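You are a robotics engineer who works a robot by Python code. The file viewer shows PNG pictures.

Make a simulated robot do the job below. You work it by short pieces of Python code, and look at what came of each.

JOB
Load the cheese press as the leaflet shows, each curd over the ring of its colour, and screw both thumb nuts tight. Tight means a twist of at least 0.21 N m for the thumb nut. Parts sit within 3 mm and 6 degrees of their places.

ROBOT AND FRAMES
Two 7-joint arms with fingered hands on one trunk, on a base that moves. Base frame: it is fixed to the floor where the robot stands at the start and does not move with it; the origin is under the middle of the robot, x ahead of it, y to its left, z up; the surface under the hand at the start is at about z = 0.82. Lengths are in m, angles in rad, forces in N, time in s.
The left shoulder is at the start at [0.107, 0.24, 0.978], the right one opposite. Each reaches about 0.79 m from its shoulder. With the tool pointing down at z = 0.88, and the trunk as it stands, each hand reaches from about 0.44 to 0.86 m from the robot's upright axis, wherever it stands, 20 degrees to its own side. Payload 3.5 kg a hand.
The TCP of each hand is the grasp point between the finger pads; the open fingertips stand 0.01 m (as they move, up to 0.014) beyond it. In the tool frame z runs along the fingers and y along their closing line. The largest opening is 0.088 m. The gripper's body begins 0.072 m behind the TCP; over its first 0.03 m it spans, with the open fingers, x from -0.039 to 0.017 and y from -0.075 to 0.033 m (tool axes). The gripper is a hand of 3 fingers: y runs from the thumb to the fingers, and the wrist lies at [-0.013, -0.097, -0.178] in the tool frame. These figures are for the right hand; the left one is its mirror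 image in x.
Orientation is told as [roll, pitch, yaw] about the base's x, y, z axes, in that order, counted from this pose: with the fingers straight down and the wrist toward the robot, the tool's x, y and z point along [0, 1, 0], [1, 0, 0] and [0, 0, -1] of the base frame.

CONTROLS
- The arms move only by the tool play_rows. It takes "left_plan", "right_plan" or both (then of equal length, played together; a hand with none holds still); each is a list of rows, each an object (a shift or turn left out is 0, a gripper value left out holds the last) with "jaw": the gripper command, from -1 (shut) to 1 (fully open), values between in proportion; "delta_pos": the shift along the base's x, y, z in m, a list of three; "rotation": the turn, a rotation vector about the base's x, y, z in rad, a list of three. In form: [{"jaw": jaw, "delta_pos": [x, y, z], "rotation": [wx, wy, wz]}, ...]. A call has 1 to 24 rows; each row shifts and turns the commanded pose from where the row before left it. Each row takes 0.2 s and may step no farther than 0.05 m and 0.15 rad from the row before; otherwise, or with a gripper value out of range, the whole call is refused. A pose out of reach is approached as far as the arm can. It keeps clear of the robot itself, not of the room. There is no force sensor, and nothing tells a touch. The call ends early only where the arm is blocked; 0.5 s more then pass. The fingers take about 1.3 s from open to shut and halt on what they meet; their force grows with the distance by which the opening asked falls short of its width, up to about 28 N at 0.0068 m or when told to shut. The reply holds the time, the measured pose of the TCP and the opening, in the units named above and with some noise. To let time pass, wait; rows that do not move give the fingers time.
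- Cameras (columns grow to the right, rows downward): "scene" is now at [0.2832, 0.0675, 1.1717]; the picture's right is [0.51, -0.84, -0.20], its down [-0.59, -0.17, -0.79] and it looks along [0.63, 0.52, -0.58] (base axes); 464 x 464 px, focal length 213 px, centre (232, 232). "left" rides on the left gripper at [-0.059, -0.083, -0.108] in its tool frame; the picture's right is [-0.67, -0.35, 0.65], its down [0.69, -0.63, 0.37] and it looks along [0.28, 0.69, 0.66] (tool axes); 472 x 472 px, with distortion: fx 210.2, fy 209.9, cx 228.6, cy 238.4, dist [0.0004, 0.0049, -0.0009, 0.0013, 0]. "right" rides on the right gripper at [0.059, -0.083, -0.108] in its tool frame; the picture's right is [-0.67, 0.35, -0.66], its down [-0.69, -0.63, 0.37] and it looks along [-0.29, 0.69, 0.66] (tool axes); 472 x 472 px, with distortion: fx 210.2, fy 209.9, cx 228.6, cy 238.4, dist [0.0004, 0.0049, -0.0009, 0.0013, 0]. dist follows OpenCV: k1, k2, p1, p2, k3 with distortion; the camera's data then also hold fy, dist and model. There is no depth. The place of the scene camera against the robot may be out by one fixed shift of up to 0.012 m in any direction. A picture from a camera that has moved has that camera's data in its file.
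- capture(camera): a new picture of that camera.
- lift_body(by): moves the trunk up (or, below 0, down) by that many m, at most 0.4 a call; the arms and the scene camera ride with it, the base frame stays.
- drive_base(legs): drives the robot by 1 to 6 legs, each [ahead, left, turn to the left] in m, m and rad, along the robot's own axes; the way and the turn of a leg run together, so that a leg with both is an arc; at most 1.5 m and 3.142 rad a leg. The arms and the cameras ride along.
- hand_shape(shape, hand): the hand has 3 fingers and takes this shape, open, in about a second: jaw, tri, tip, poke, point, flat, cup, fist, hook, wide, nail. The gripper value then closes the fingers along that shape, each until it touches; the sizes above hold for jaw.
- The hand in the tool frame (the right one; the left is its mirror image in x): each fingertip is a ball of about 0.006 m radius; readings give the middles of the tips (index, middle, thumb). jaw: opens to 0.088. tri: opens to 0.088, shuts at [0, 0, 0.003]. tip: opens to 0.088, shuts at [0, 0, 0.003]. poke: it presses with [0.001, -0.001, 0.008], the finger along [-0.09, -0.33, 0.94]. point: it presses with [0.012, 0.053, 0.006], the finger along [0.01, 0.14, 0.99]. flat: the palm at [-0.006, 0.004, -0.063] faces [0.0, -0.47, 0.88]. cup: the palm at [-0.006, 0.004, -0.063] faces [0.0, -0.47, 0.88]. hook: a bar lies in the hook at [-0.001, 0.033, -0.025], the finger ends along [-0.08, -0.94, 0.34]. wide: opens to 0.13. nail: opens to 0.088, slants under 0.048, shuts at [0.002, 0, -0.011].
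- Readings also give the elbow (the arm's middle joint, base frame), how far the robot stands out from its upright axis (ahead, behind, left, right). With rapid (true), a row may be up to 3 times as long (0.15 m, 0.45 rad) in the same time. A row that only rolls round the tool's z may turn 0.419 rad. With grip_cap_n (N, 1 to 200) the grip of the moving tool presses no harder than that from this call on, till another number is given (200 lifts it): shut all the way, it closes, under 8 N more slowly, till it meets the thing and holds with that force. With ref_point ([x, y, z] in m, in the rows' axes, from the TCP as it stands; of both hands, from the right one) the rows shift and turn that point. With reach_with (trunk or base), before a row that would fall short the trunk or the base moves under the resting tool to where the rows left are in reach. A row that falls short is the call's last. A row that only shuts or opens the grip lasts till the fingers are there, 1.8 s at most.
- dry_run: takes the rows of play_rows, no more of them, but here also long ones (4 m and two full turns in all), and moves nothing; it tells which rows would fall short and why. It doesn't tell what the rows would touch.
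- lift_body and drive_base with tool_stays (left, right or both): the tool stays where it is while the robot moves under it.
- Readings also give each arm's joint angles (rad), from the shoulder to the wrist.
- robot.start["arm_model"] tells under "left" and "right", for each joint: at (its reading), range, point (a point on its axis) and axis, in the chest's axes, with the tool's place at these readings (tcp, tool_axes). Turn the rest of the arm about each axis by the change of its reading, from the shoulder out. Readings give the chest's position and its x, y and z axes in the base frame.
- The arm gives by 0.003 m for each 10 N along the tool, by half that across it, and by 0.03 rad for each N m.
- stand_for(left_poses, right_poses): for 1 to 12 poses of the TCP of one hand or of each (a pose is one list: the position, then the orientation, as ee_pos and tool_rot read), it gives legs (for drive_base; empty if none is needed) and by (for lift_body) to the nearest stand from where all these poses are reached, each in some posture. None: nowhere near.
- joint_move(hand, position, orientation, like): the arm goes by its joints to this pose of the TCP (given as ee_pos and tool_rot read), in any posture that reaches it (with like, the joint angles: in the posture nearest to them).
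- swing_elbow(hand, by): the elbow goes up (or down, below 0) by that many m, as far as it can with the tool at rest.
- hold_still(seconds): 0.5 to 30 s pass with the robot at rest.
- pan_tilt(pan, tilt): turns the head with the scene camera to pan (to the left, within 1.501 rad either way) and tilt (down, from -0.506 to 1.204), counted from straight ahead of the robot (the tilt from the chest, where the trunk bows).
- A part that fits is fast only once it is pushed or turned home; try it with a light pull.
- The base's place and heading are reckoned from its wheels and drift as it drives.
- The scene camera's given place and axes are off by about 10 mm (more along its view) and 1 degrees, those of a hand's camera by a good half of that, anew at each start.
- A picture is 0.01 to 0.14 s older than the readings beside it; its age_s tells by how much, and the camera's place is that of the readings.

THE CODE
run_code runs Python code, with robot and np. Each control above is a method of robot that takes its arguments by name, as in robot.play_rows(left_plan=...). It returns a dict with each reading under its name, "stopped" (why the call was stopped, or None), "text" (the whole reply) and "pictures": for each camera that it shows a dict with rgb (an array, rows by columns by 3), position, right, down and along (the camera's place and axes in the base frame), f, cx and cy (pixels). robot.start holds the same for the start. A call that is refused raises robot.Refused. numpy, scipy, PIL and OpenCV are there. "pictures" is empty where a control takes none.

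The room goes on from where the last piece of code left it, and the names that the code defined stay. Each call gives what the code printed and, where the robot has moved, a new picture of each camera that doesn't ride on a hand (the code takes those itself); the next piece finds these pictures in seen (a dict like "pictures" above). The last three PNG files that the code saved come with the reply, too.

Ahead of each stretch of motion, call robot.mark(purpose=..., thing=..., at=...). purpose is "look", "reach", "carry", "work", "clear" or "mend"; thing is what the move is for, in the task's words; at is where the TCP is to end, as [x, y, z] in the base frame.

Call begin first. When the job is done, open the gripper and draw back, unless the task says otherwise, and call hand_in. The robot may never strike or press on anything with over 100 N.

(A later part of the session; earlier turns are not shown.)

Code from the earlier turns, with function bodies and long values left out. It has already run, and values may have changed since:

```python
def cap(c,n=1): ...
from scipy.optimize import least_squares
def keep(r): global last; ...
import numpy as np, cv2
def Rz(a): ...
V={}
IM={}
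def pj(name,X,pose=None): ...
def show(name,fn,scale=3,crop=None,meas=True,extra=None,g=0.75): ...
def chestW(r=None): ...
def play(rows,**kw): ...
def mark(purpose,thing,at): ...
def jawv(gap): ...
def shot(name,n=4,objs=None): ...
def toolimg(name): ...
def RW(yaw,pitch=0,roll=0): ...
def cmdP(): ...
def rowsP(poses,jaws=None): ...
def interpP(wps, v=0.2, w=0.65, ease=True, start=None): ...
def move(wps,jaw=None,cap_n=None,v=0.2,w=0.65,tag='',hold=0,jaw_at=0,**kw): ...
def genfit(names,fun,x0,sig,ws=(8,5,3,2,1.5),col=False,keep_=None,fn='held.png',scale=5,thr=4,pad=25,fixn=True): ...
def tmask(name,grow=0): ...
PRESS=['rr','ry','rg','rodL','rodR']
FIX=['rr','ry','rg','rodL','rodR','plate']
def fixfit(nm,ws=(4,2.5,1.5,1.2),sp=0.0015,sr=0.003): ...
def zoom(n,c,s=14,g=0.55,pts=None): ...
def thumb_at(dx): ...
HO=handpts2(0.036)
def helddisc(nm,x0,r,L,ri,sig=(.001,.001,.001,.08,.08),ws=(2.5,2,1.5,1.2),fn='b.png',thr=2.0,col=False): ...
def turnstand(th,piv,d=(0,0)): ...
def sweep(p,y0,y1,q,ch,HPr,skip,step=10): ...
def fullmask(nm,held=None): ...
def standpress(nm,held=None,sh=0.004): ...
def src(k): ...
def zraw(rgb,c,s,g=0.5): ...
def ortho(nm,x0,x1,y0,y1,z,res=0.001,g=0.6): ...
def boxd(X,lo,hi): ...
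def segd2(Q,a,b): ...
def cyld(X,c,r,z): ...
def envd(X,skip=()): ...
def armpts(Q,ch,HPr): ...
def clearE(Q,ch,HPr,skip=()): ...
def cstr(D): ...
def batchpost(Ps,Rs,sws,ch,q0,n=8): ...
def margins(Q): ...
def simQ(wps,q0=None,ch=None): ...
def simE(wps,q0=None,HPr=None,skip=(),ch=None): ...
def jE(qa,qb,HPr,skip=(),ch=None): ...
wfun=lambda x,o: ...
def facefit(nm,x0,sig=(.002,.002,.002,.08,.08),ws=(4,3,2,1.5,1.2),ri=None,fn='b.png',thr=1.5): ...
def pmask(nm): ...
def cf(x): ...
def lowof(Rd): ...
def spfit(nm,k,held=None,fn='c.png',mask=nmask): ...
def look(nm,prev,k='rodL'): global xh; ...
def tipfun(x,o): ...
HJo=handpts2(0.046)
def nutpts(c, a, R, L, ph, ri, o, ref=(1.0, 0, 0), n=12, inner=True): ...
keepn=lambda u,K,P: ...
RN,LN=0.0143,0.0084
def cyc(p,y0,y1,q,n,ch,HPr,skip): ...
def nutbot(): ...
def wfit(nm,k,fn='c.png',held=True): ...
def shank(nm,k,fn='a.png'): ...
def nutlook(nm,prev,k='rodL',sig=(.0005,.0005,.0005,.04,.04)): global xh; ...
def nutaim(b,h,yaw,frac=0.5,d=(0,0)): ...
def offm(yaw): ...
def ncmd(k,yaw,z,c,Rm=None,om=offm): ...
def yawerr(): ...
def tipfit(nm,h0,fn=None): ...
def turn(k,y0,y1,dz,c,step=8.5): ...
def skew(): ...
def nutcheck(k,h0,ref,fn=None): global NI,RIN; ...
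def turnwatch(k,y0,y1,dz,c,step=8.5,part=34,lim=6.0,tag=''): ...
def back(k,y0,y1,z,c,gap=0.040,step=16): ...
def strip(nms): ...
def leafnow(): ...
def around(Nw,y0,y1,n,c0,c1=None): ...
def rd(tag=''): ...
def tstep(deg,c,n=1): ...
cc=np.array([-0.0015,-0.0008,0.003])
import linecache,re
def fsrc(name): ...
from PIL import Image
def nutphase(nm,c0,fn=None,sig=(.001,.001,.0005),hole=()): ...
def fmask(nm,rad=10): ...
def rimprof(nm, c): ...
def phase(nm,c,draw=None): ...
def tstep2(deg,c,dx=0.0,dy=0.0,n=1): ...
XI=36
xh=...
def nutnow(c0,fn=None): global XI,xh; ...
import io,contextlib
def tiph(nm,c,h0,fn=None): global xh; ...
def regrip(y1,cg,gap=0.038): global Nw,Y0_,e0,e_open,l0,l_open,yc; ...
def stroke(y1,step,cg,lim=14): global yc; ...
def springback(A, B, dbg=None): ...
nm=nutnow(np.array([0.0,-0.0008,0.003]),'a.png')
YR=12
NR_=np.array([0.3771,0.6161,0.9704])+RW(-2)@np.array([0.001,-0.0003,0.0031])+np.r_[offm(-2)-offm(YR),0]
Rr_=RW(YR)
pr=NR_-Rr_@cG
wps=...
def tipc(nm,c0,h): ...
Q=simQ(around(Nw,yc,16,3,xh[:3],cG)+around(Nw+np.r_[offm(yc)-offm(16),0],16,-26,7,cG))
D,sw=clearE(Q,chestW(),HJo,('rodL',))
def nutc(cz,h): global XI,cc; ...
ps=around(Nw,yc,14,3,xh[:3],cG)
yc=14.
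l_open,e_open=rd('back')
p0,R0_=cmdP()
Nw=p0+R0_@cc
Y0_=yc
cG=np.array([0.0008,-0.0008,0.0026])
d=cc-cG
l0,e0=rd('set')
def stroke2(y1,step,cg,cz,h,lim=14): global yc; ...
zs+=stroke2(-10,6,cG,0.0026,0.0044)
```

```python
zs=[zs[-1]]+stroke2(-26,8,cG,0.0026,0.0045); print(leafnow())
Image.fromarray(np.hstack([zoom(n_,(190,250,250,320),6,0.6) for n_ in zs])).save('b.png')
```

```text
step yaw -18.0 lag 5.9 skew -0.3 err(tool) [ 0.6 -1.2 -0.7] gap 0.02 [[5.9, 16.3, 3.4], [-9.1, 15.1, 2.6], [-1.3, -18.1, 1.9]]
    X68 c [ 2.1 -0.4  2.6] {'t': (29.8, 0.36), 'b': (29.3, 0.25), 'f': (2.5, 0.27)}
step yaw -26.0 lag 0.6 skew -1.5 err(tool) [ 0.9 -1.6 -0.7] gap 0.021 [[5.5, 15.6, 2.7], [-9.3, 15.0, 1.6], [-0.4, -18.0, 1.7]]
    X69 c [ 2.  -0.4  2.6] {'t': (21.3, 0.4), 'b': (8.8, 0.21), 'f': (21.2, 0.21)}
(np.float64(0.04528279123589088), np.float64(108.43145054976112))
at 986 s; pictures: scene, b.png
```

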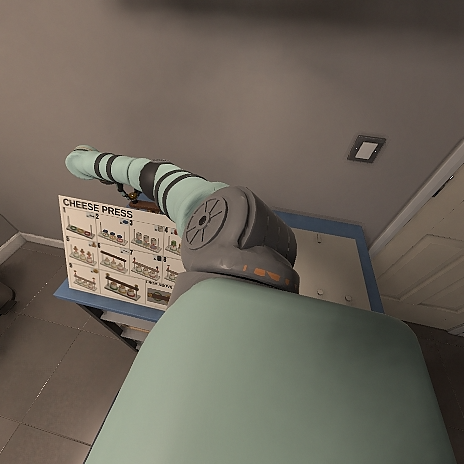

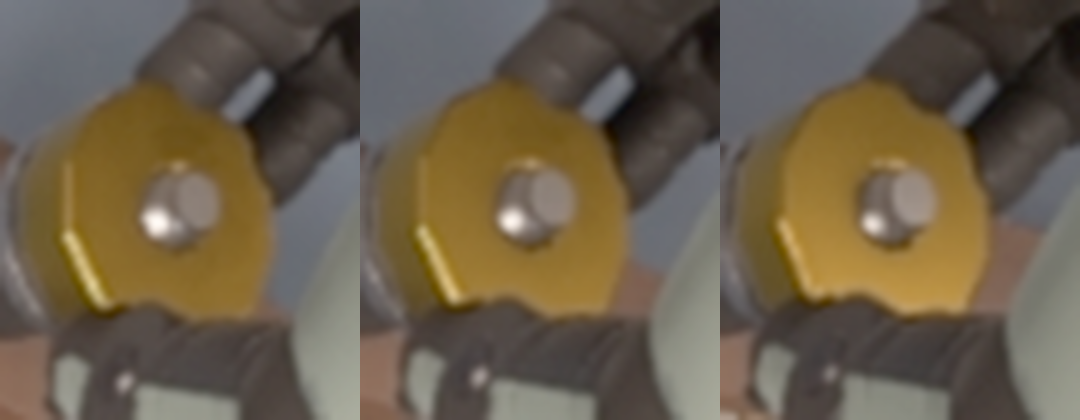

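```python
def rollback(y1,cg,cz,h,ask=0.0155):
    global yc,Y0_,Nw,l_open,e_open,l0,e0
    prev=f'X{XI-1}'; play([dict(jaw=float(jawv(0.042)))]); l_open,e_open=rd('open'); nm=nutc(cz,h); springback(prev,nm)
    p0,R0_=cmdP(); d=y1-yc; n=int(np.ceil(d/23))+1; f=np.cumsum(np.r_[0.5,np.ones(n-2),0.5]); f/=f[-1]; ps=[(p0,Rz(np.radians(d*a))@R0_) for a in f]
    Q=simQ(ps); D,sw=clearE(Q,chestW(),HJo,('rodL','rodR')); assert min(D['leaf'].min(),D['wall'].min())>0.018,cstr(D)
    rows=rowsP(ps)
    for r_ in rows: r_['delta_pos']=[0.,0.,0.]
    play(rows); yc=Y0_=float(y1); rd('back'); nm=nutnow(np.array([0,-0.0008,cz])); nutc(xh[2],h); p0,R0_=cmdP(); c_=(cc+xh[:3])/2; Nw=p0+R0_@c_
    play((rowsP([(Nw-R0_@cg,R0_)]) if np.linalg.norm(c_-cg)>0.0006 else [])+[dict(jaw=float(jawv(ask)))]); l0,e0=rd('set'); return nutc(cz,h)
def stroke3(y1,step,cg,cz,h,lim=14):
    global yc,Nw
    out=[]
    while yc>y1+0.5:
        if cc[0]<-0.0036 or cc[0]>0.0035: print('off centre'); break
        if cc[0]>0.0010: Nw=Nw+cmdP()[1]@np.array([(cc[0]-0.0006)*0.8,0,0])
        s=min(step,yc-y1); play(rowsP(around(Nw+np.r_[offm(Y0_)-offm(yc),0],yc,yc-s,int(np.ceil(s/8.4)),cg))); yc-=s; l,e=rd('step'); out.append(nutc(cz,h))
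        if l>lim or abs(skew()+2)>6 or leafnow()[0]<0.02: print('stop'); break
    return out
cG=np.array([0.0006,-0.0008,0.0024])
zs=[rollback(38,cG,0.0026,0.0045)]; zs+=stroke3(-26,16,cG,0.0026,0.0046)
Image.fromarray(np.hstack([zoom(n_,(190,250,250,320),6,0.6) for n_ in zs])).save('b.png')
```

```text
open yaw -26.0 lag -5.4 skew -3.1 err(tool) [ 0.9 -0.8 -1.1] gap 0.0416 [[4.8, 27.0, 3.6], [-10.1, 26.4, 2.9], [0.5, -27.9, 2.0]]
    X70 c [ 2.1 -1.6  2.6] {'t': (19.6, 0.12), 'b': (18.9, 0.26), 'f': (21.2, 0.18)}
X69 X70 n 6909 shift(tool) mm [-0.2 -0.9  0.4] turn(W) mrad [-0.7  0.   5.9] | readings [-0.1 -0.8  0.4] [-1.3 -0.5  6. ] res 0.6
back yaw 38.0 lag 1.5 skew -2.9 err(tool) [ 1.5  0.2 -0.7] gap 0.0416 [[5.3, 27.1, 3.2], [-10.1, 26.4, 2.9], [0.5, -27.9, 2.0]]
    X71 c [2.4 0.2 2.1] {'t': (21.6, 0.18), 'b': (21.7, 0.16), 'f': (19.3, 0.18)}
    X72 c [2.2 0.6 2.1] {'t': (20.3, 0.14), 'b': (21.7, 0.22), 'f': (19.7, 0.18)}
set yaw 38.0 lag -0.5 skew -3.5 err(tool) [ 3.2 -1.4 -1.2] gap 0.0219 [[0.5, 17.0, 1.8], [-9.9, 15.6, 2.5], [-1.2, -17.3, 1.2]]
    X73 c [0.3 0.8 2.6] {'t': (23.9, 0.15), 'b': (15.8, 0.03), 'f': (20.4, 0.15)}
step yaw 22.0 lag -0.2 skew 3.2 err(tool) [ 2.9 -1.9 -1.6] gap 0.0201 [[5.0, 16.2, 2.0], [-8.8, 14.4, 3.1], [-5.1, -17.1, 2.1]]
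    X74 c [ 1.  -0.   2.6] {'t': (10.8, 0.04), 'b': (15.8, 0.23), 'f': (19.3, 0.22)}
step yaw 6.0 lag 3.0 skew 3.6 err(tool) [ 0.6 -0.7 -1.1] gap 0.0197 [[5.6, 15.7, 2.7], [-8.7, 15.6, 2.6], [-5.1, -17.1, 2.1]]
    X75 c [ 1.2 -0.2  2.6] {'t': (1.4, 0.06), 'b': (9.0, 0.17), 'f': (9.6, 0.22)}
step yaw -10.0 lag 1.3 skew 0.4 err(tool) [ 0.5 -0.5 -1.5] gap 0.0203 [[5.6, 15.7, 2.7], [-8.8, 14.6, 1.5], [-2.0, -16.8, 1.9]]
    X76 c [2.2 0.1 2.6] {'t': (10.3, 0.15), 'b': (18.0, 0.15), 'f': (24.5, 0.25)}
step yaw -26.0 lag 4.6 skew -0.3 err(tool) [-1.1 -0.4 -0.5] gap 0.0204 [[5.6, 15.7, 2.7], [-10.2, 14.2, 2.3], [-2.0, -16.8, 1.9]]
    X77 c [ 2.2 -0.2  2.6] {'t': (24.4, 0.14), 'b': (2.4, 0.13), 'f': (6.6, 0.21)}
at 994 s; pictures: scene, b.png
```

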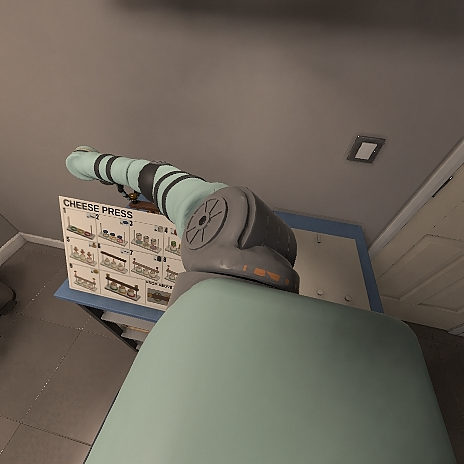

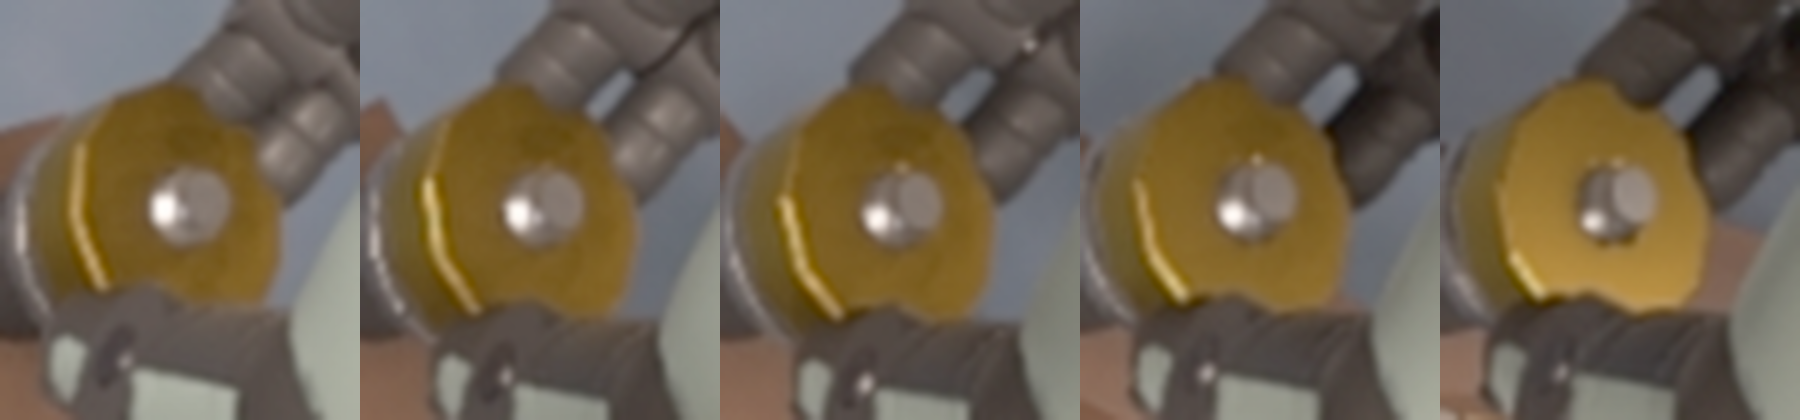

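```python
prev=f'X{XI-1}'; play([dict(jaw=float(jawv(0.042)))]); l_open,e_open=rd('open'); nm=nutnow(np.array([0.002,-0.0008,0.003]),'a.png'); springback(prev,nm); print([tiph(nm,xh[:3],h0) for h0 in (0.0045,0.0055)])
Image.fromarray(zoom(nm,(100,200,471,471),3,0.6)).save('b.png')
Image.fromarray(np.hstack([zoom(n_,(190,250,250,320),9,0.6) for n_ in ('X70',nm)])).save('c.png')
```

```text
open yaw -26.0 lag -6.4 skew -1.2 err(tool) [ 1.3  0.4 -3.2] gap 0.0414 [[5.6, 25.9, 2.9], [-8.5, 27.2, 2.3], [-0.3, -28.8, 2.4]]
    X78 c [ 0.5 -1.1  3. ] {'t': (6.1, 0.16), 'b': (4.4, 0.49), 'f': (3.9, 0.16)}
X77 X78 n 6657 shift(tool) mm [-1.7 -0.6  1.4] turn(W) mrad [-1.6  3.   9.8] | readings [-2.4 -0.9  2.7] [-2.3  2.2 11. ] res 0.8
[np.float64(3.83), np.float64(3.84)]
at 995 s; pictures: scene, a.png, b.png, c.png
```

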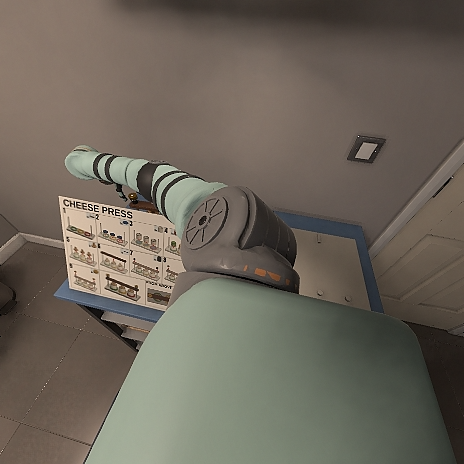

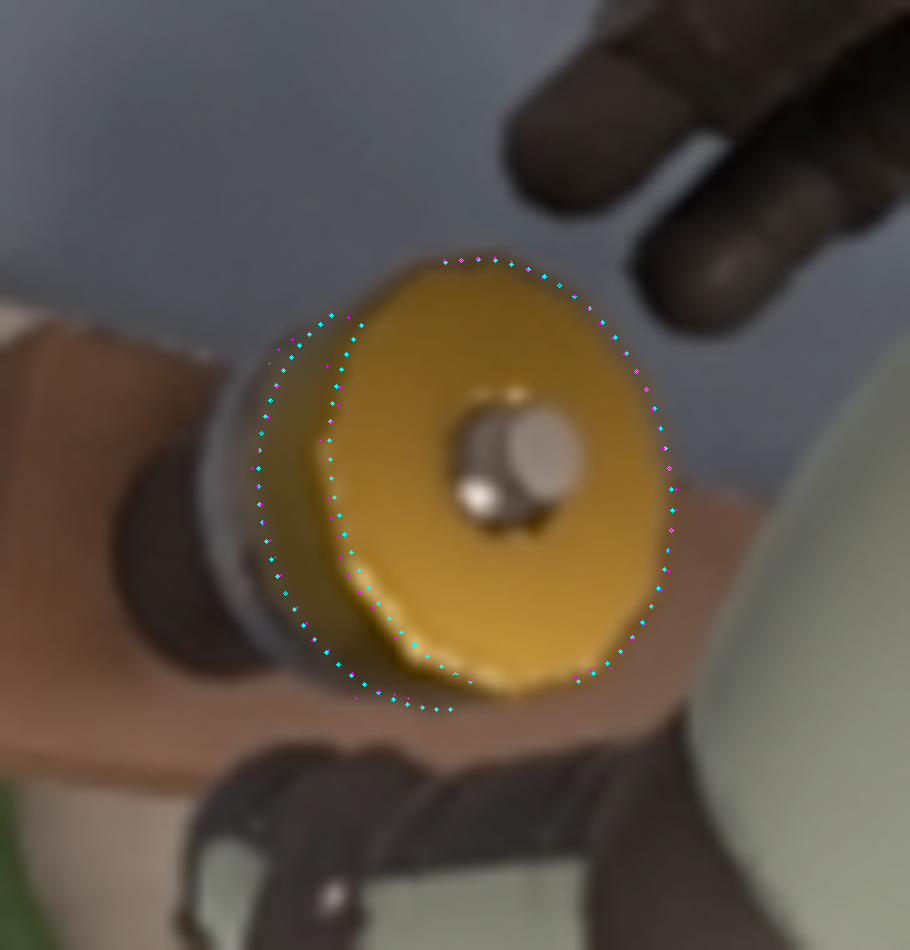

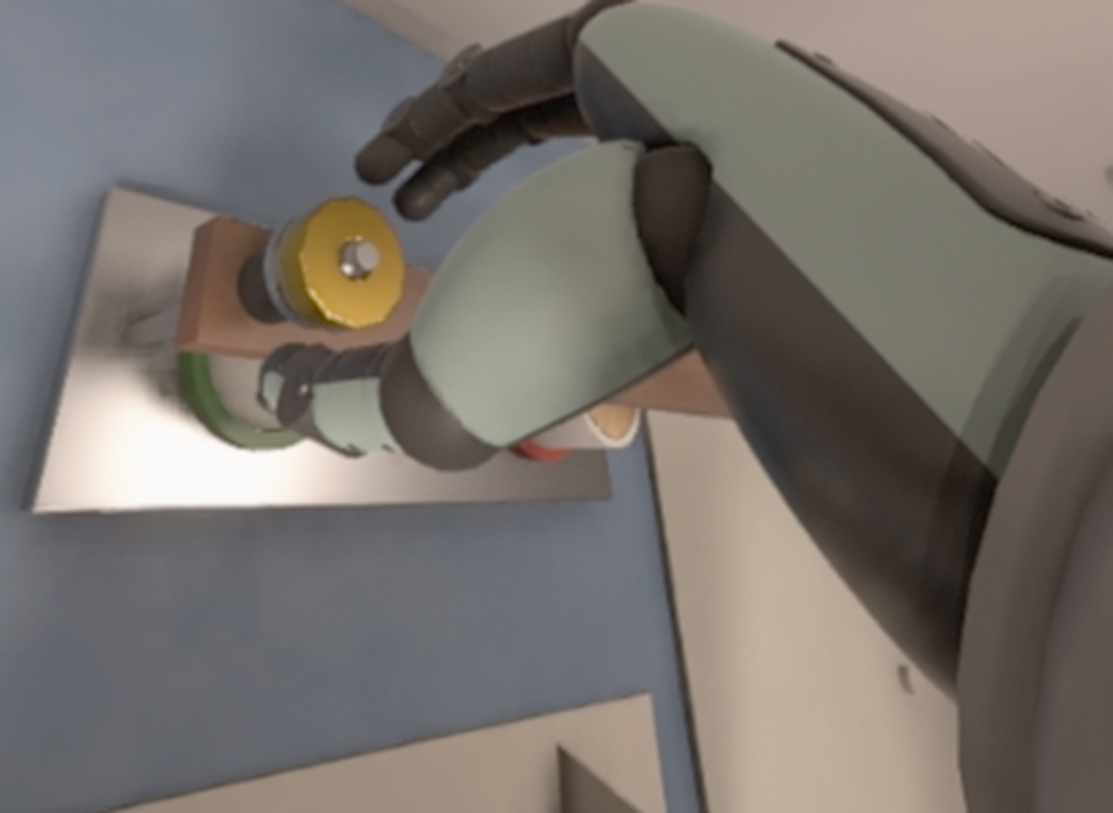

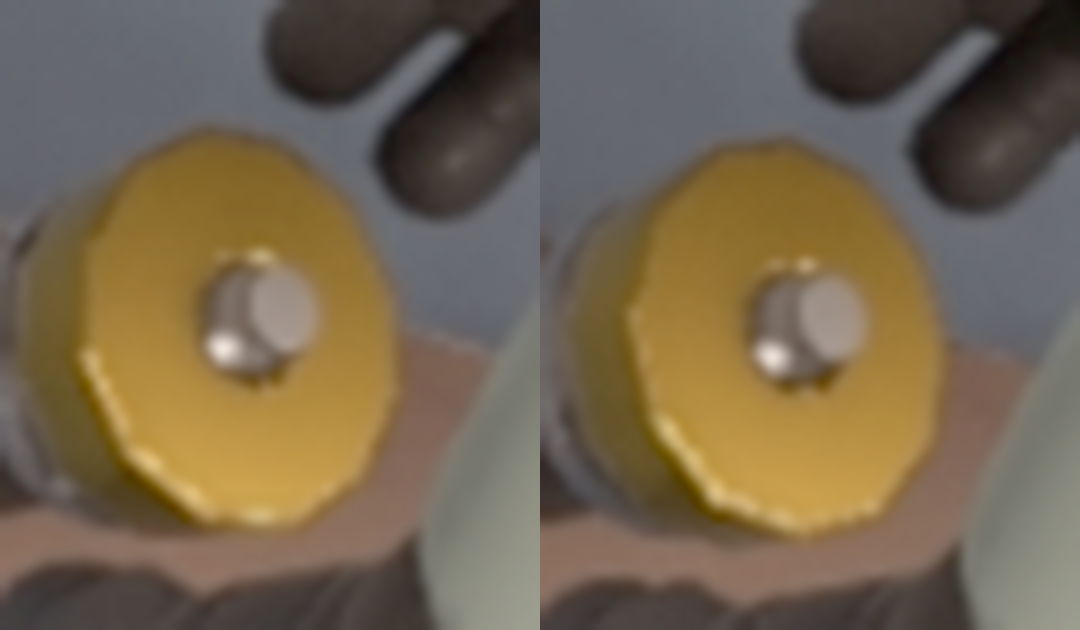

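```python
def rollback2(y1,cg,cz,h,ask=0.0155):
    global yc,Y0_,Nw,l0,e0
    p0,R0_=cmdP(); d=y1-yc; n=int(np.ceil(d/23))+1; f=np.cumsum(np.r_[0.5,np.ones(n-2),0.5]); f/=f[-1]; ps=[(p0,Rz(np.radians(d*a))@R0_) for a in f]
    Q=simQ(ps); D,sw=clearE(Q,chestW(),HJo,('rodL','rodR')); assert min(D['leaf'].min(),D['wall'].min())>0.018,cstr(D)
    rows=rowsP(ps)
    for r_ in rows: r_['delta_pos']=[0.,0.,0.]
    play(rows); yc=Y0_=float(y1); rd('back'); nm=nutnow(np.array([0,-0.0008,cz])); nutc(xh[2],h); p0,R0_=cmdP(); c_=(cc+xh[:3])/2; Nw=p0+R0_@c_
    play((rowsP([(Nw-R0_@cg,R0_)]) if np.linalg.norm(c_-cg)>0.0006 else [])+[dict(jaw=float(jawv(ask)))]); l0,e0=rd('set'); return nutc(cg[2],h)
cG=np.array([0.0004,-0.0008,0.0022])
zs=[rollback2(22,cG,0.003,0.0045)]; zs+=stroke3(-26,8,cG,0.0024,0.0046)
Image.fromarray(np.hstack([zoom(n_,(190,250,250,320),4,0.6) for n_ in zs])).save('b.png')
```

```text
back yaw 22.0 lag -6.2 skew -1.8 err(tool) [ 1.1  0.4 -0.9] gap 0.0414 [[5.6, 25.9, 2.9], [-8.8, 26.2, 4.2], [0.2, -27.6, 3.2]]
    X79 c [ 0.6 -0.4  2.6] {'t': (7.4, 0.19), 'b': (6.2, 0.21), 'f': (6.4, 0.16)}
    X80 c [0.4 0.2 2.6] {'t': (7.2, 0.19), 'b': (4.8, 0.28), 'f': (6.8, 0.16)}
set yaw 22.0 lag -5.2 skew -1.8 err(tool) [ 1.4 -0.7 -0.7] gap 0.0219 [[3.0, 16.1, 3.1], [-10.2, 15.9, 2.1], [-1.8, -17.3, 2.3]]
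    X81 c [-0.7  1.   2.2] {'b': (5.6, 0.3), 'f': (5.9, 0.21)}
step yaw 14.0 lag 2.4 skew 2.8 err(tool) [-0.3 -1.2 -2.2] gap 0.0199 [[6.6, 16.0, 2.7], [-8.8, 16.2, 2.2], [-3.9, -16.8, 2.2]]
    X82 c [0.8 0.7 2.4] {'t': (28.9, 0.28), 'b': (6.0, 0.23), 'f': (4.8, 0.17)}
step yaw 6.0 lag 1.1 skew -0.6 err(tool) [ 1.9 -1.1 -2.3] gap 0.0213 [[6.0, 16.2, 3.3], [-9.9, 17.1, 3.0], [-1.4, -17.3, 1.8]]
    X83 c [-0.6  0.4  2.4] {'b': (2.7, 0.15), 'f': (4.6, 0.16)}
step yaw -2.0 lag 7.7 skew 0.1 err(tool) [ 3.9 -1.1 -1.2] gap 0.0213 [[6.0, 16.2, 3.3], [-9.1, 17.9, 2.5], [-1.7, -17.0, 2.5]]
    X84 c [-1.8  0.6  2.4] {'b': (5.5, 0.14), 'f': (3.2, 0.16)}
step yaw -10.0 lag 8.3 skew 0.9 err(tool) [ 4.8 -2.5 -0.6] gap 0.021 [[6.1, 15.1, 2.9], [-9.1, 17.9, 2.5], [-2.4, -16.9, 2.4]]
    X85 c [-2.7  0.6  2.4] {'b': (6.2, 0.16), 'f': (5.7, 0.14)}
step yaw -18.0 lag 2.9 skew -1.2 err(tool) [-0.9 -0.6 -0.8] gap 0.0204 [[5.4, 17.8, 3.2], [-8.7, 15.1, 2.3], [-0.4, -17.7, 2.3]]
    X86 c [ 2.2 -0.2  2.4] {'t': (4.4, 0.49), 'b': (2.9, 0.27), 'f': (6.4, 0.2)}
step yaw -26.0 lag 1.6 skew 1.3 err(tool) [-0.1 -0.8 -2.2] gap 0.0207 [[5.4, 15.8, 2.8], [-8.2, 16.0, 2.2], [-2.7, -17.3, 2.1]]
    X87 c [0.8 0.  2.4] {'t': (19.3, 0.39), 'b': (1.9, 0.33), 'f': (5.1, 0.24)}
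at 1002 s; pictures: scene, b.png
```

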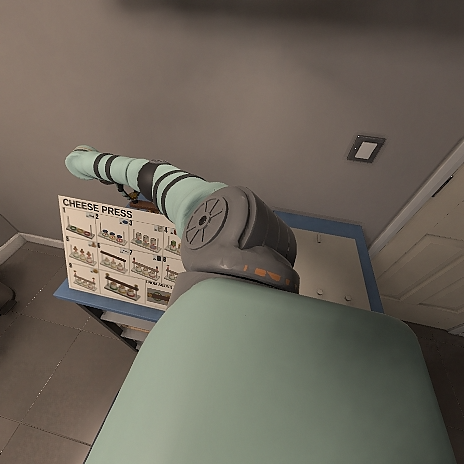

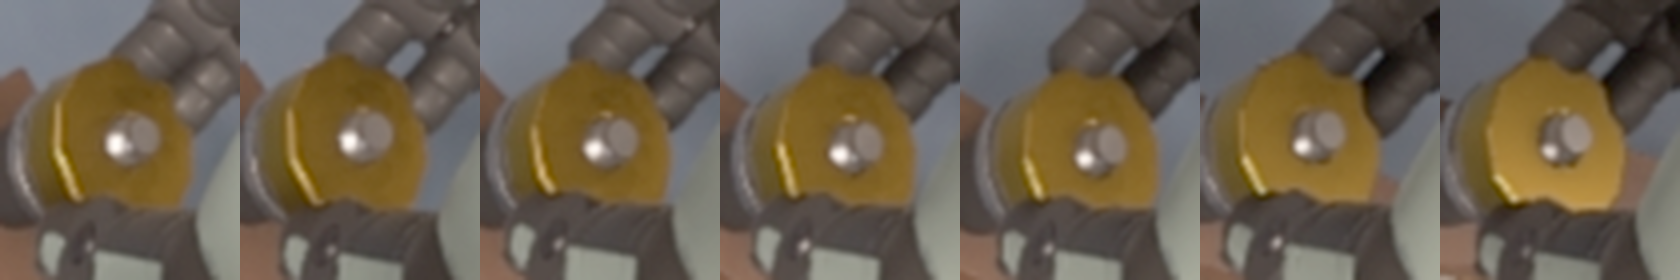

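```python
mark('clear','thumb nut',cmdP()[0]+[0,0,0.03])
prev=f'X{XI-1}'; play([dict(jaw=float(jawv(0.042)))]); l_open,e_open=rd('open'); nm=nutnow(np.array([0.001,-0.0008,0.0026])); springback(prev,nm)
p0,R0_=cmdP(); cG=np.array([0.0006,-0.0008,0.0026])
for YR in (16,46):
    NR_=np.array([0.3771,0.6161,0.9704])+RW(-2)@np.array([0.001,-0.0003,0.0031])+np.r_[offm(-2)-offm(YR),0]; Rr_=RW(YR); pr=NR_-Rr_@cG
    wps=[(p0+[0,0,0.028],R0_),(np.r_[p0[:2]-[0,0.03],1.015],RW(-20)),(np.r_[pr[:2]+[0,0.03],1.015],RW(YR-4)),(pr+[0,0,0.025],Rr_)]
    Q=simQ(interpP(wps)+[(pr,Rr_)]+around(NR_,YR,YR-32,4,cG)); D,sw=clearE(Q,chestW(),HJo,('rodR','rodL')); print(YR,cstr(D),sw[::8].round(),margins(Q).min(),Q[-1].round(2))
    Q=simQ(interpP(wps)); print(cstr(clearE(Q[12:],chestW(),HJo)[0]))
```

```text
open yaw -26.0 lag -3.4 skew -2.1 err(tool) [ 0.7 -0.7 -1. ] gap 0.0411 [[5.3, 26.5, 2.9], [-9.4, 26.8, 2.9], [0.1, -27.7, 2.5]]
    X88 c [-0.7  0.2  1.8] {'t': (6.2, 0.19), 'b': (4.3, 0.41), 'f': (4.0, 0.16)}
X87 X88 n 6587 shift(tool) mm [-1.2 -0.2 -0.5] turn(W) mrad [-2.1 -0.6  6.5] | readings [-0.8 -0.1 -1.2] [-1.3 -0.5  5. ] res 0.8
16 leaf 0.039 press 0.025 [110.  97.  69.  20.  32.] 0.25574765365205465 [-0.32  1.91 -0.49  1.91  1.34 -1.26  2.75]
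leaf 0.045 press 0.050 rodR 0.022
46 leaf 0.032 press 0.024 [110.  97.  71.  24.  22.  28.] 0.28255242585165385 [ 0.08  2.03 -1.08  2.    0.78 -0.8   2.54]
leaf 0.041 press 0.049 rodR 0.022
at 1003 s; pictures: scene
```

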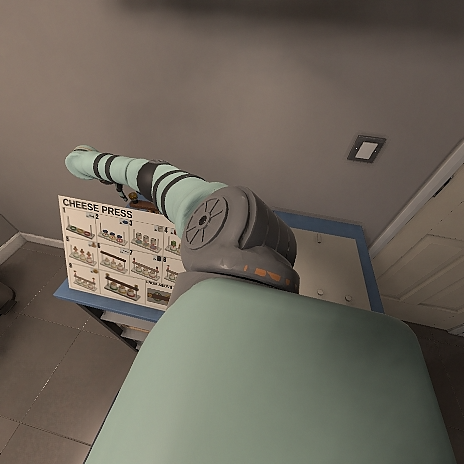

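```python
YR=16; NR_=np.array([0.3771,0.6161,0.9704])+RW(-2)@np.array([0.001,-0.0003,0.0031])+np.r_[offm(-2)-offm(YR),0]; Rr_=RW(YR); pr=NR_-Rr_@cG
wps=[(p0+[0,0,0.028],R0_),(np.r_[p0[:2]-[0,0.03],1.015],RW(-20)),(np.r_[pr[:2]+[0,0.03],1.015],RW(YR-4)),(pr+[0,0,0.025],Rr_)]
d_=robot.dry_run(right_plan=rowsP(interpP(wps)+[(pr,Rr_)]+around(NR_,YR,YR-32,4,cG))); print(d_['text'][:500])
if 'short' not in d_['text'].split('\n')[0] or 'none' in d_['text'].lower() or 'no row' in d_['text'].lower():
    mark('reach','thumb nut',pr); move(wps,v=0.2,w=0.7,tag='hover'); T=np.array([0.3777,0.6160,0.9762])
    nm=f'X{XI}'; XI+=1; shot(nm,n=6,objs=PRESS)
    for i in range(6): V[f'i{nm}_{i}']=0.0
    tmask(nm); xh=helddisc(nm,np.array([0.0,-0.001,0.0278,0,0]),RN,LN,None,sig=(.004,.004,.0012,.01,.01),ws=(6,4,3,2,1.5,1.2),col=True,fn='a.png'); print(leafnow())
```

```text
every row is in reach
right fingertips at the last pose, as now bent (base frame): [[0.63, 0.701, 0.967], [0.631, 0.687, 0.967], [0.576, 0.692, 0.967]]
hover t 1006.5 tcp [0.3773 0.6185 0.9951] yaw 15.6 err mm [-0.2  1.4  0.2] mrad [1. 5. 6.] gap 0.0419 q [-0.3   2.18 -0.78  2.02  0.71 -0.65  2.65] sw 21 clr 0.051 
fit [-0.0026 -0.0018  0.0268 -0.0066 -0.0054] sd [0.0003 0.0005 0.0008 0.0093 0.0095] n 67 res 0.29
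  tool mm [-2.6 -1.8 26.8] tilt [-0.4 -0.3]
(np.float64(0.046103405768005035), np.float64(20.99739756595849))
at 1007 s; pictures: scene, a.png
```

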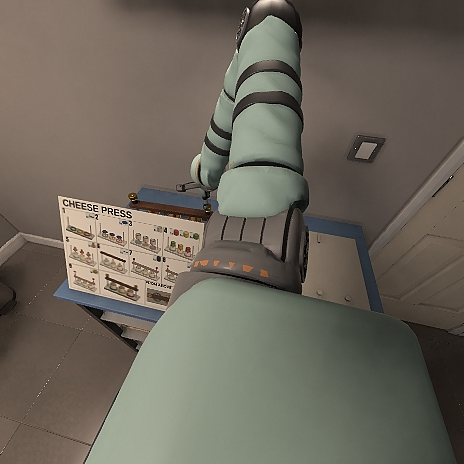

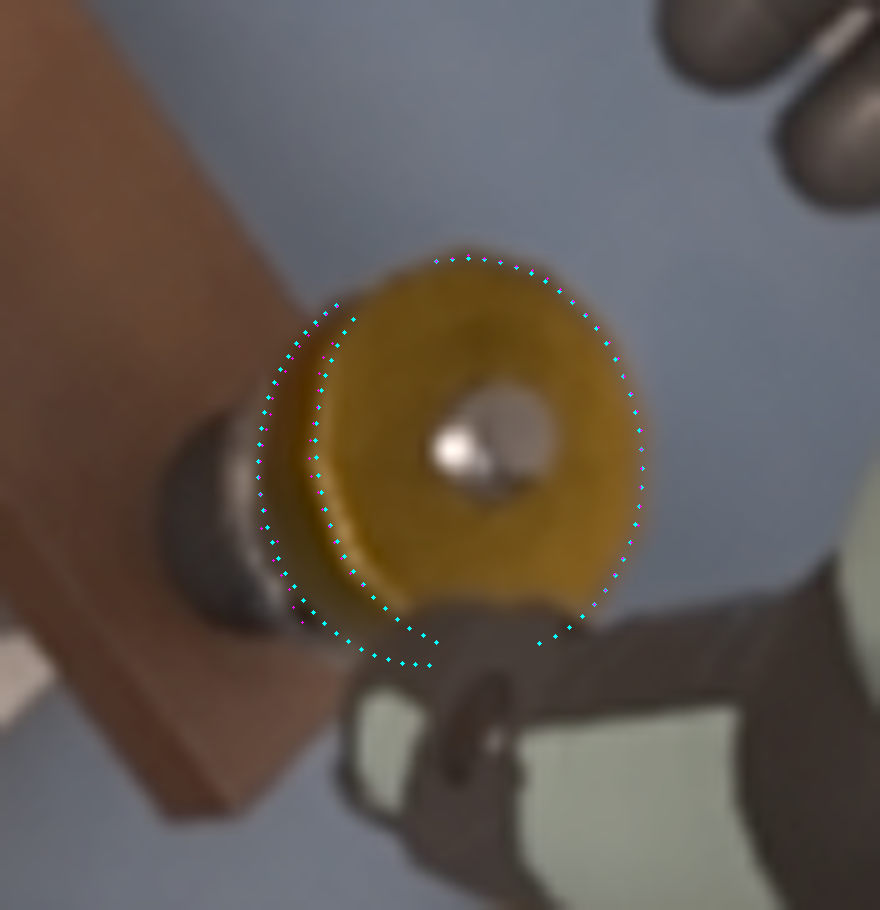

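```python
p0,R0_=cmdP(); Nw=p0+R0_@xh[:3]; Nw[2]=NR_[2]+0.0003; pg=Nw-R0_@(cG-np.array([0.001,0,0]))
play(rowsP([(pg+[0,0,h_],R0_) for h_ in (0.016,0.005,0)])); yc=Y0_=16.; l_open,e_open=rd('open'); nm=nutnow(cG,'a.png'); nutc(xh[2],0.0048); print(tiph(nm,xh[:3],0.0048))
```

```text
open yaw 16.0 lag -7.5 skew -1.6 err(tool) [ 1.3 -0.3 -1.2] gap 0.0419 [[5.3, 26.5, 2.9], [-9.4, 26.8, 2.9], [-0.5, -27.1, 2.5]]
    X90 c [-0.9 -0.   2.7] {'t': (28.4, 0.21), 'b': (27.5, 0.17), 'f': (26.9, 0.16)}
    X91 c [-0.7 -0.2  2.7] {'t': (26.8, 0.23), 'b': (24.5, 0.03), 'f': (27.6, 0.17)}
4.47
at 1008 s; pictures: scene, a.png
```

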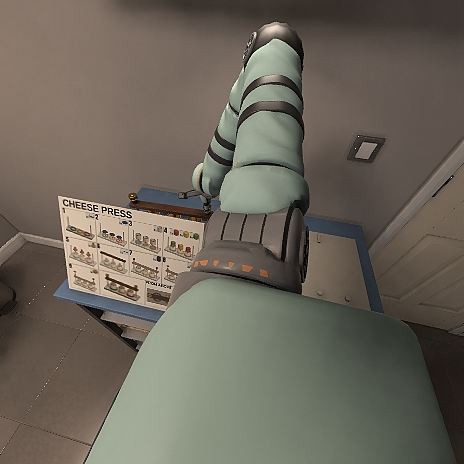

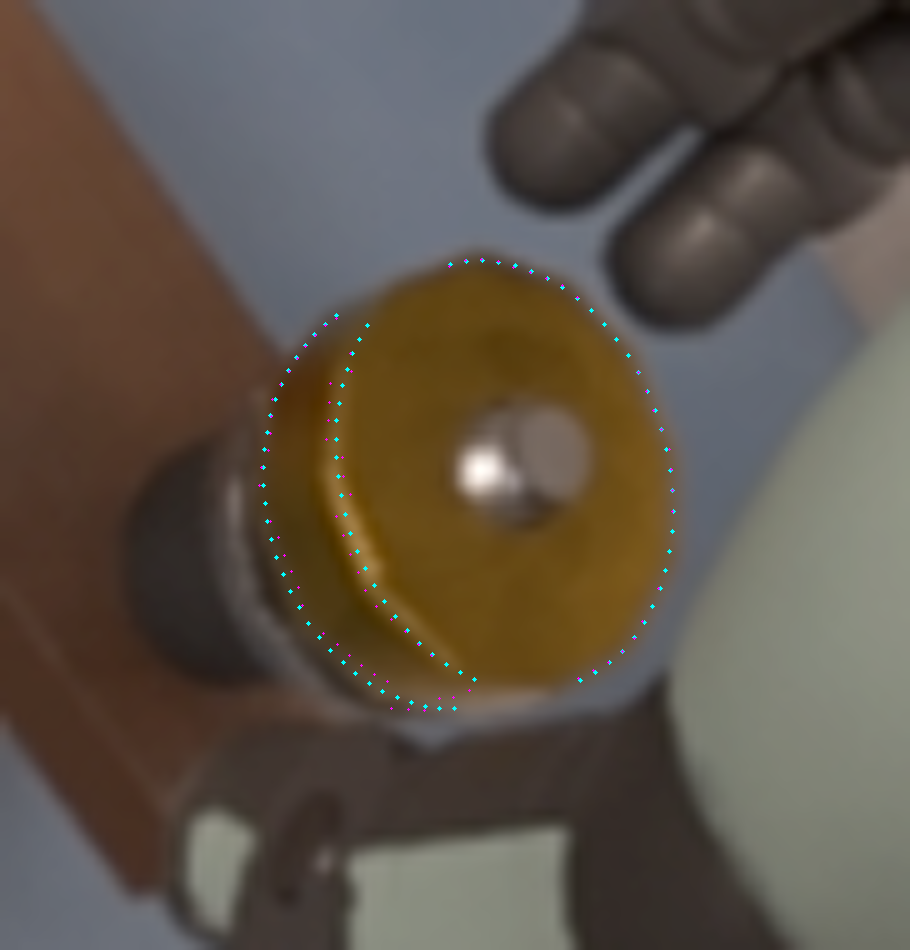

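```python
mark('work','thumb nut',cmdP()[0])
p0,R0_=cmdP(); c_=(cc+xh[:3])/2; Nw=p0+R0_@c_; cG=np.array([0.0006,-0.0006,0.0025])
play(rowsP([(Nw-R0_@cG,R0_)])+[dict(jaw=float(jawv(0.0155)))]); l0,e0=rd('set'); zs=[nutc(0.0025,0.0046)]
zs+=stroke3(-8,8,cG,0.0025,0.0046,lim=11)
Image.fromarray(np.hstack([zoom(n_,(190,250,250,320),6,0.6) for n_ in zs])).save('b.png'); print([l for l in last['text'].split('\n') if 'allow' in l],last['right_joint angles'],leafnow())
```

```text
set yaw 16.0 lag -8.5 skew -2.0 err(tool) [ 1.9 -1.9  0.7] gap 0.0203 [[6.8, 15.8, 3.6], [-8.9, 17.0, 2.8], [0.9, -16.1, 1.9]]
    X92 c [-0.7  1.2  2.5] {'b': (2.1, 0.12), 'f': (25.9, 0.22)}
step yaw 8.0 lag 6.1 skew 0.0 err(tool) [ 4.1 -1.6 -0.9] gap 0.0196 [[5.4, 16.2, 2.9], [-10.5, 17.5, 2.8], [-2.6, -16.9, 1.7]]
    X93 c [-2.3  0.7  2.5] {'b': (4.9, 0.15), 'f': (25.6, 0.17)}
step yaw -0.0 lag 1.8 skew 2.3 err(tool) [ 4.7 -1.6 -1.6] gap 0.0206 [[5.6, 14.4, 2.7], [-9.6, 17.6, 3.9], [-4.3, -16.7, 2.6]]
    X94 c [-2.5  0.4  2.5] {'b': (27.5, 0.21), 'f': (26.3, 0.31)}
step yaw -8.0 lag 2.4 skew -0.9 err(tool) [ 1.1 -0.4 -0.7] gap 0.0191 [[4.7, 16.2, 3.4], [-9.4, 15.0, 2.4], [-1.5, -16.9, 1.4]]
    X95 c [ 1.1 -0.3  2.5] {'t': (10.2, 0.55), 'b': (25.0, 0.2), 'f': (24.3, 0.21)}
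["right joints allow a turn about the tool's z of: [0.524, -1.047]"] [-0.262, 1.969, -0.632, 1.95, 1.196, -1.094, 2.69] (np.float64(0.05222642535800513), np.float64(36.82024706198109))
at 1011 s; pictures: scene, b.png
```

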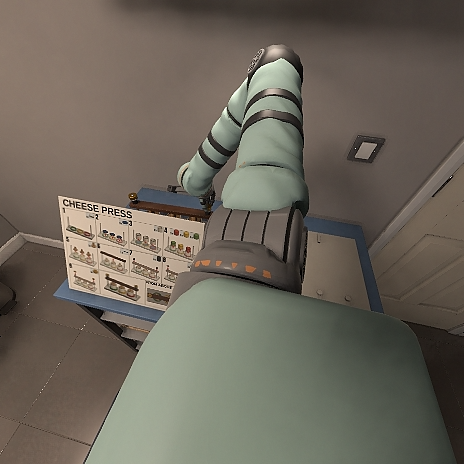

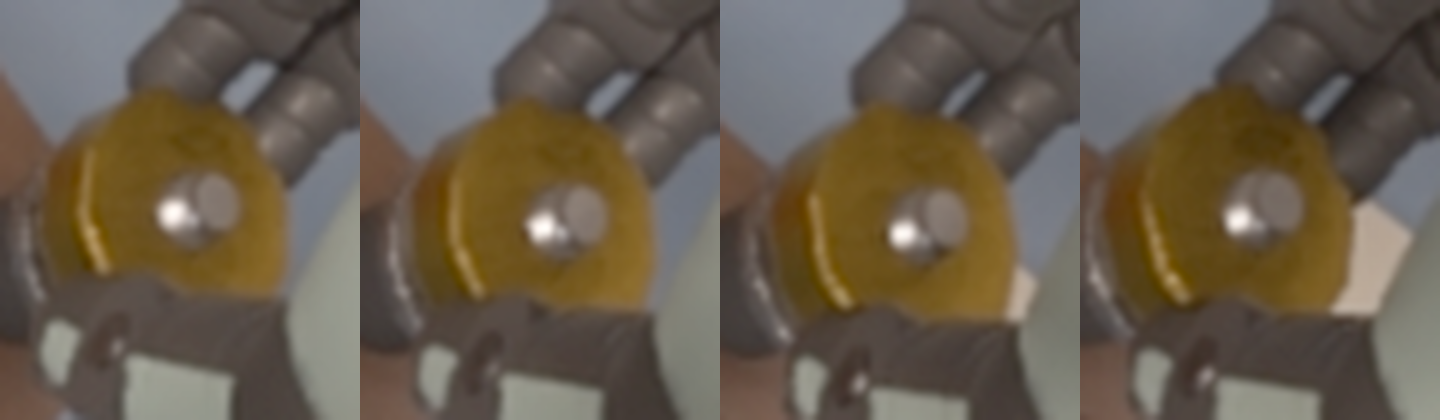

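```python
p0,R0_=cmdP(); pe=np.array([0.36,0.48,1.08])
wps=[(p0+[0,0,0.03],R0_),(p0+[0,-0.03,0.065],RW(6)),(pe,RW(50))]
Q=simQ(interpP(wps)); D,sw=clearE(Q,chestW(),HO,('rodR',)); print(cstr(D),sw[::4].round(),margins(Q).min(),Q[-1].round(2))
d_=robot.dry_run(right_plan=rowsP(interpP(wps))); print(d_['text'][:200])
if 'every row' in d_['text'] and D['leaf'].min()>0.02:
    mark('clear','thumb nut',pe)
    play([dict(jaw=float(jawv(0.044)))]); rd('open'); nm=nutnow(np.array([0.0005,-0.0006,0.0026]))
    move(wps,jaw=1.0,jaw_at=1,v=0.2,w=0.7,tag='clear')
    nm=f'X{XI}'; XI+=1; shot(nm,n=8,objs=PRESS); Image.fromarray(zoom(nm,(0,60,330,400),3,0.6)).save('a.png'); print(nm)
```

```text
leaf 0.059 press 0.035 [35. 20. 23. 24. 20. 31.] -0.12068397649352969 [ 0.96  2.69 -2.05  2.11 -0.54  0.11  2.38]
right hand would fall short: row 9, 10 (row 9: joint 2 at its end (1 is at the shoulder); short by 0.014 m and 0.105 rad; another posture of the arm reaches the last pose; with reach_with the robot lo
at 1011 s; pictures: scene
```

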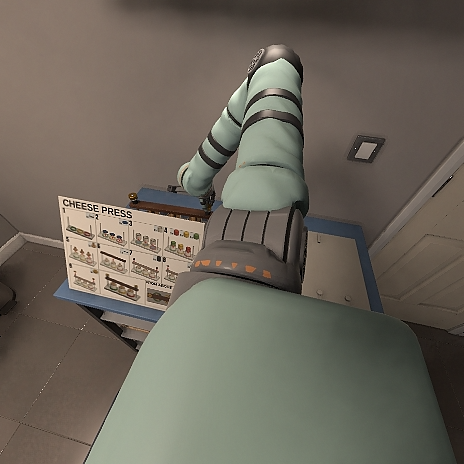

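```python
for pe,ye in (((0.38,0.56,1.09),35),((0.40,0.55,1.08),35),((0.42,0.52,1.08),45),((0.40,0.58,1.10),30),((0.38,0.60,1.10),30),((0.44,0.52,1.07),50)):
    pe=np.array(pe); wps=[(p0+[0,0,0.03],R0_),(p0+[0,0,0.06]+(pe-p0)*[.2,.2,0],RW(4)),(pe,RW(ye))]
    Q=simQ(interpP(wps)); D,sw=clearE(Q,chestW(),HO,('rodR',)); d_=robot.dry_run(right_plan=rowsP(interpP(wps))); print(pe,ye,cstr(D),'wall %.3f'%D['wall'].min(),margins(Q).min().round(2),Q[-1].round(2),d_['text'][:50].split('\n')[0])
```

```text
[0.38 0.56 1.09] 35 leaf 0.059 press 0.035 wall 0.198 0.07 [ 0.51  2.49 -1.57  2.13  0.57 -0.21  2.01] every row is in reach
[0.4  0.55 1.08] 35 leaf 0.059 press 0.035 wall 0.180 0.12 [ 0.46  2.45 -1.6   2.05  0.21 -0.14  2.33] every row is in reach
[0.42 0.52 1.08] 45 leaf 0.059 press 0.035 wall 0.163 0.09 [ 0.82  2.47 -1.9   1.91 -0.3   0.1   2.39] every row is in reach
[0.4  0.58 1.1 ] 30 leaf 0.059 press 0.035 wall 0.179 0.12 [ 0.66  2.45 -1.56  2.06  1.15 -0.38  1.56] every row is in reach
[0.38 0.6  1.1 ] 30 leaf 0.059 press 0.035 wall 0.198 0.13 [ 0.79  2.43 -1.57  2.12  1.17 -0.55  1.62] every row is in reach
[0.44 0.52 1.07] 50 leaf 0.059 press 0.035 wall 0.145 0.16 [ 0.9   2.41 -1.97  1.78 -0.01  0.22  1.95] every row is in reach
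at 1011 s; pictures: scene
```

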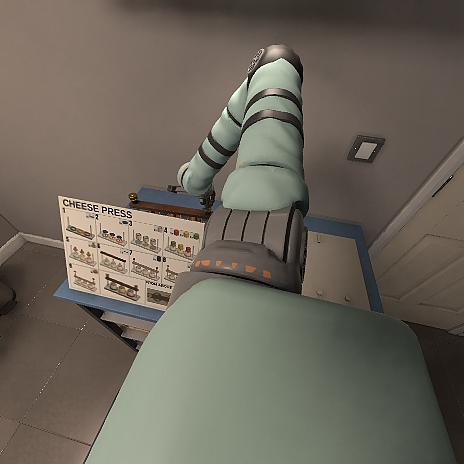

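```python
pe=np.array((0.40,0.58,1.10)); wps=[(p0+[0,0,0.03],R0_),(p0+[0,0,0.06]+(pe-p0)*[.2,.2,0],RW(4)),(pe,RW(30))]
mark('clear','thumb nut',pe)
play([dict(jaw=float(jawv(0.044)))]); rd('open'); nm=nutnow(np.array([0.0005,-0.0006,0.0026]))
move(wps,jaw=1.0,jaw_at=1,v=0.15,w=0.6,tag='clear')
nm=f'X{XI}'; XI+=1; shot(nm,n=8,objs=PRESS); Image.fromarray(zoom(nm,(0,100,300,420),3.3,0.6)).save('a.png'); print(nm,last['right_finger_gap'])
```

```text
open yaw -8.0 lag -3.6 skew 0.0 err(tool) [ 1.2  0.1 -0.6] gap 0.0433 [[5.7, 28.6, 2.5], [-8.3, 28.7, 2.9], [-1.3, -28.8, 0.8]]
    X96 c [ 1.1 -1.   2.3] {'t': (27.2, 0.06), 'b': (21.7, 0.13), 'f': (24.4, 0.19)}
clear t 1014.5 tcp [0.4002 0.5806 1.1014] yaw 29.6 err mm [0.2 0.6 1.4] mrad [2. 0. 8.] gap 0.0879 q [ 0.18  2.48 -1.32  2.05  0.43 -0.15  2.36] sw 17 clr 0.135 
X97 0.0879
at 1014 s; pictures: scene, a.png
```

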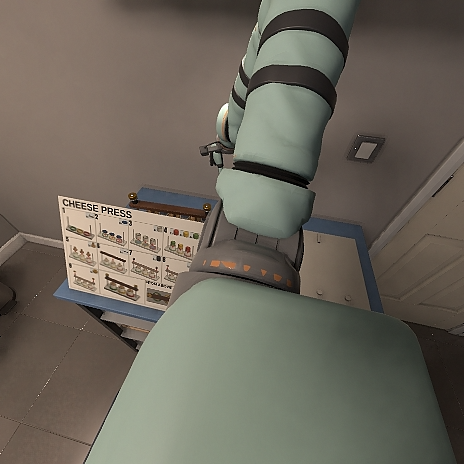

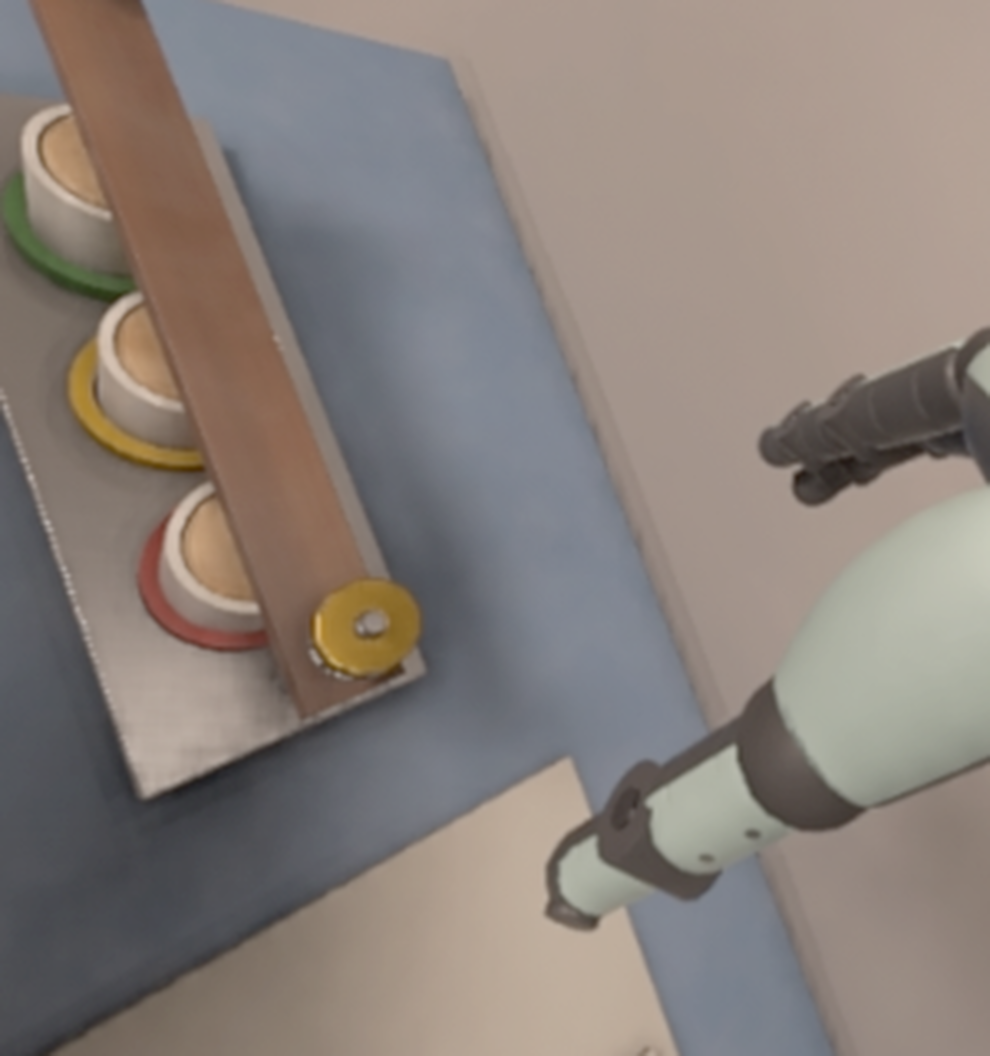

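```python
nm='X97'
for i in range(6): V[f'i{nm}_{i}']=0.0
fullmask(nm); fixfit(nm,ws=(6,4,2.5,1.5,1.2),sp=0.004,sr=0.01); show(nm,'b.png',scale=3,crop=(0,40,260,380))
print(FIX,PRESS)
print({k:round(v,4) for k,v in V.items() if re.match(r'^(ring|rg|ry|rr|mo|M|pl|rod)',k)})
ps=cap('scene',8); im=ps['rgb'].astype(np.uint8); Image.fromarray(im[180:320,45:235]).resize((1330,980),Image.LANCZOS).save('a.png')
Image.fromarray(zoom(nm,(0,0,471,471),2,0.6)).save('c.png')
```

```text
{'X97': (155, 0.34)}
['rr', 'ry', 'rg', 'rodL', 'rodR', 'plate'] ['rr', 'ry', 'rg', 'rodL', 'rodR', 'mg', 'mr', 'my', 'fg', 'fy', 'fr', 'plate']
{'mould_z1': np.float64(0.8769), 'ring_z1': np.float64(0.8481), 'rod_z1': 0.9752, 'rr_x': np.float64(0.3765), 'rr_y': np.float64(0.6716), 'ry_x': np.float64(0.3752), 'ry_y': np.float64(0.7569), 'rodR_x': np.float64(0.3776), 'rodR_y': np.float64(0.6158), 'mould_r': np.float64(0.029), 'mould_ri': np.float64(0.0251), 'ring_r': np.float64(0.036), 'ring_ri': np.float64(0.0296), 'rod_r': np.float64(0.0038), 'rg_x': np.float64(0.3738), 'rg_y': np.float64(0.8417), 'rodL_x': np.float64(0.3731), 'rodL_y': np.float64(0.897), 'rod_zs': np.float64(0.9742)}
at 1014 s; pictures: b.png, a.png, c.png
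```

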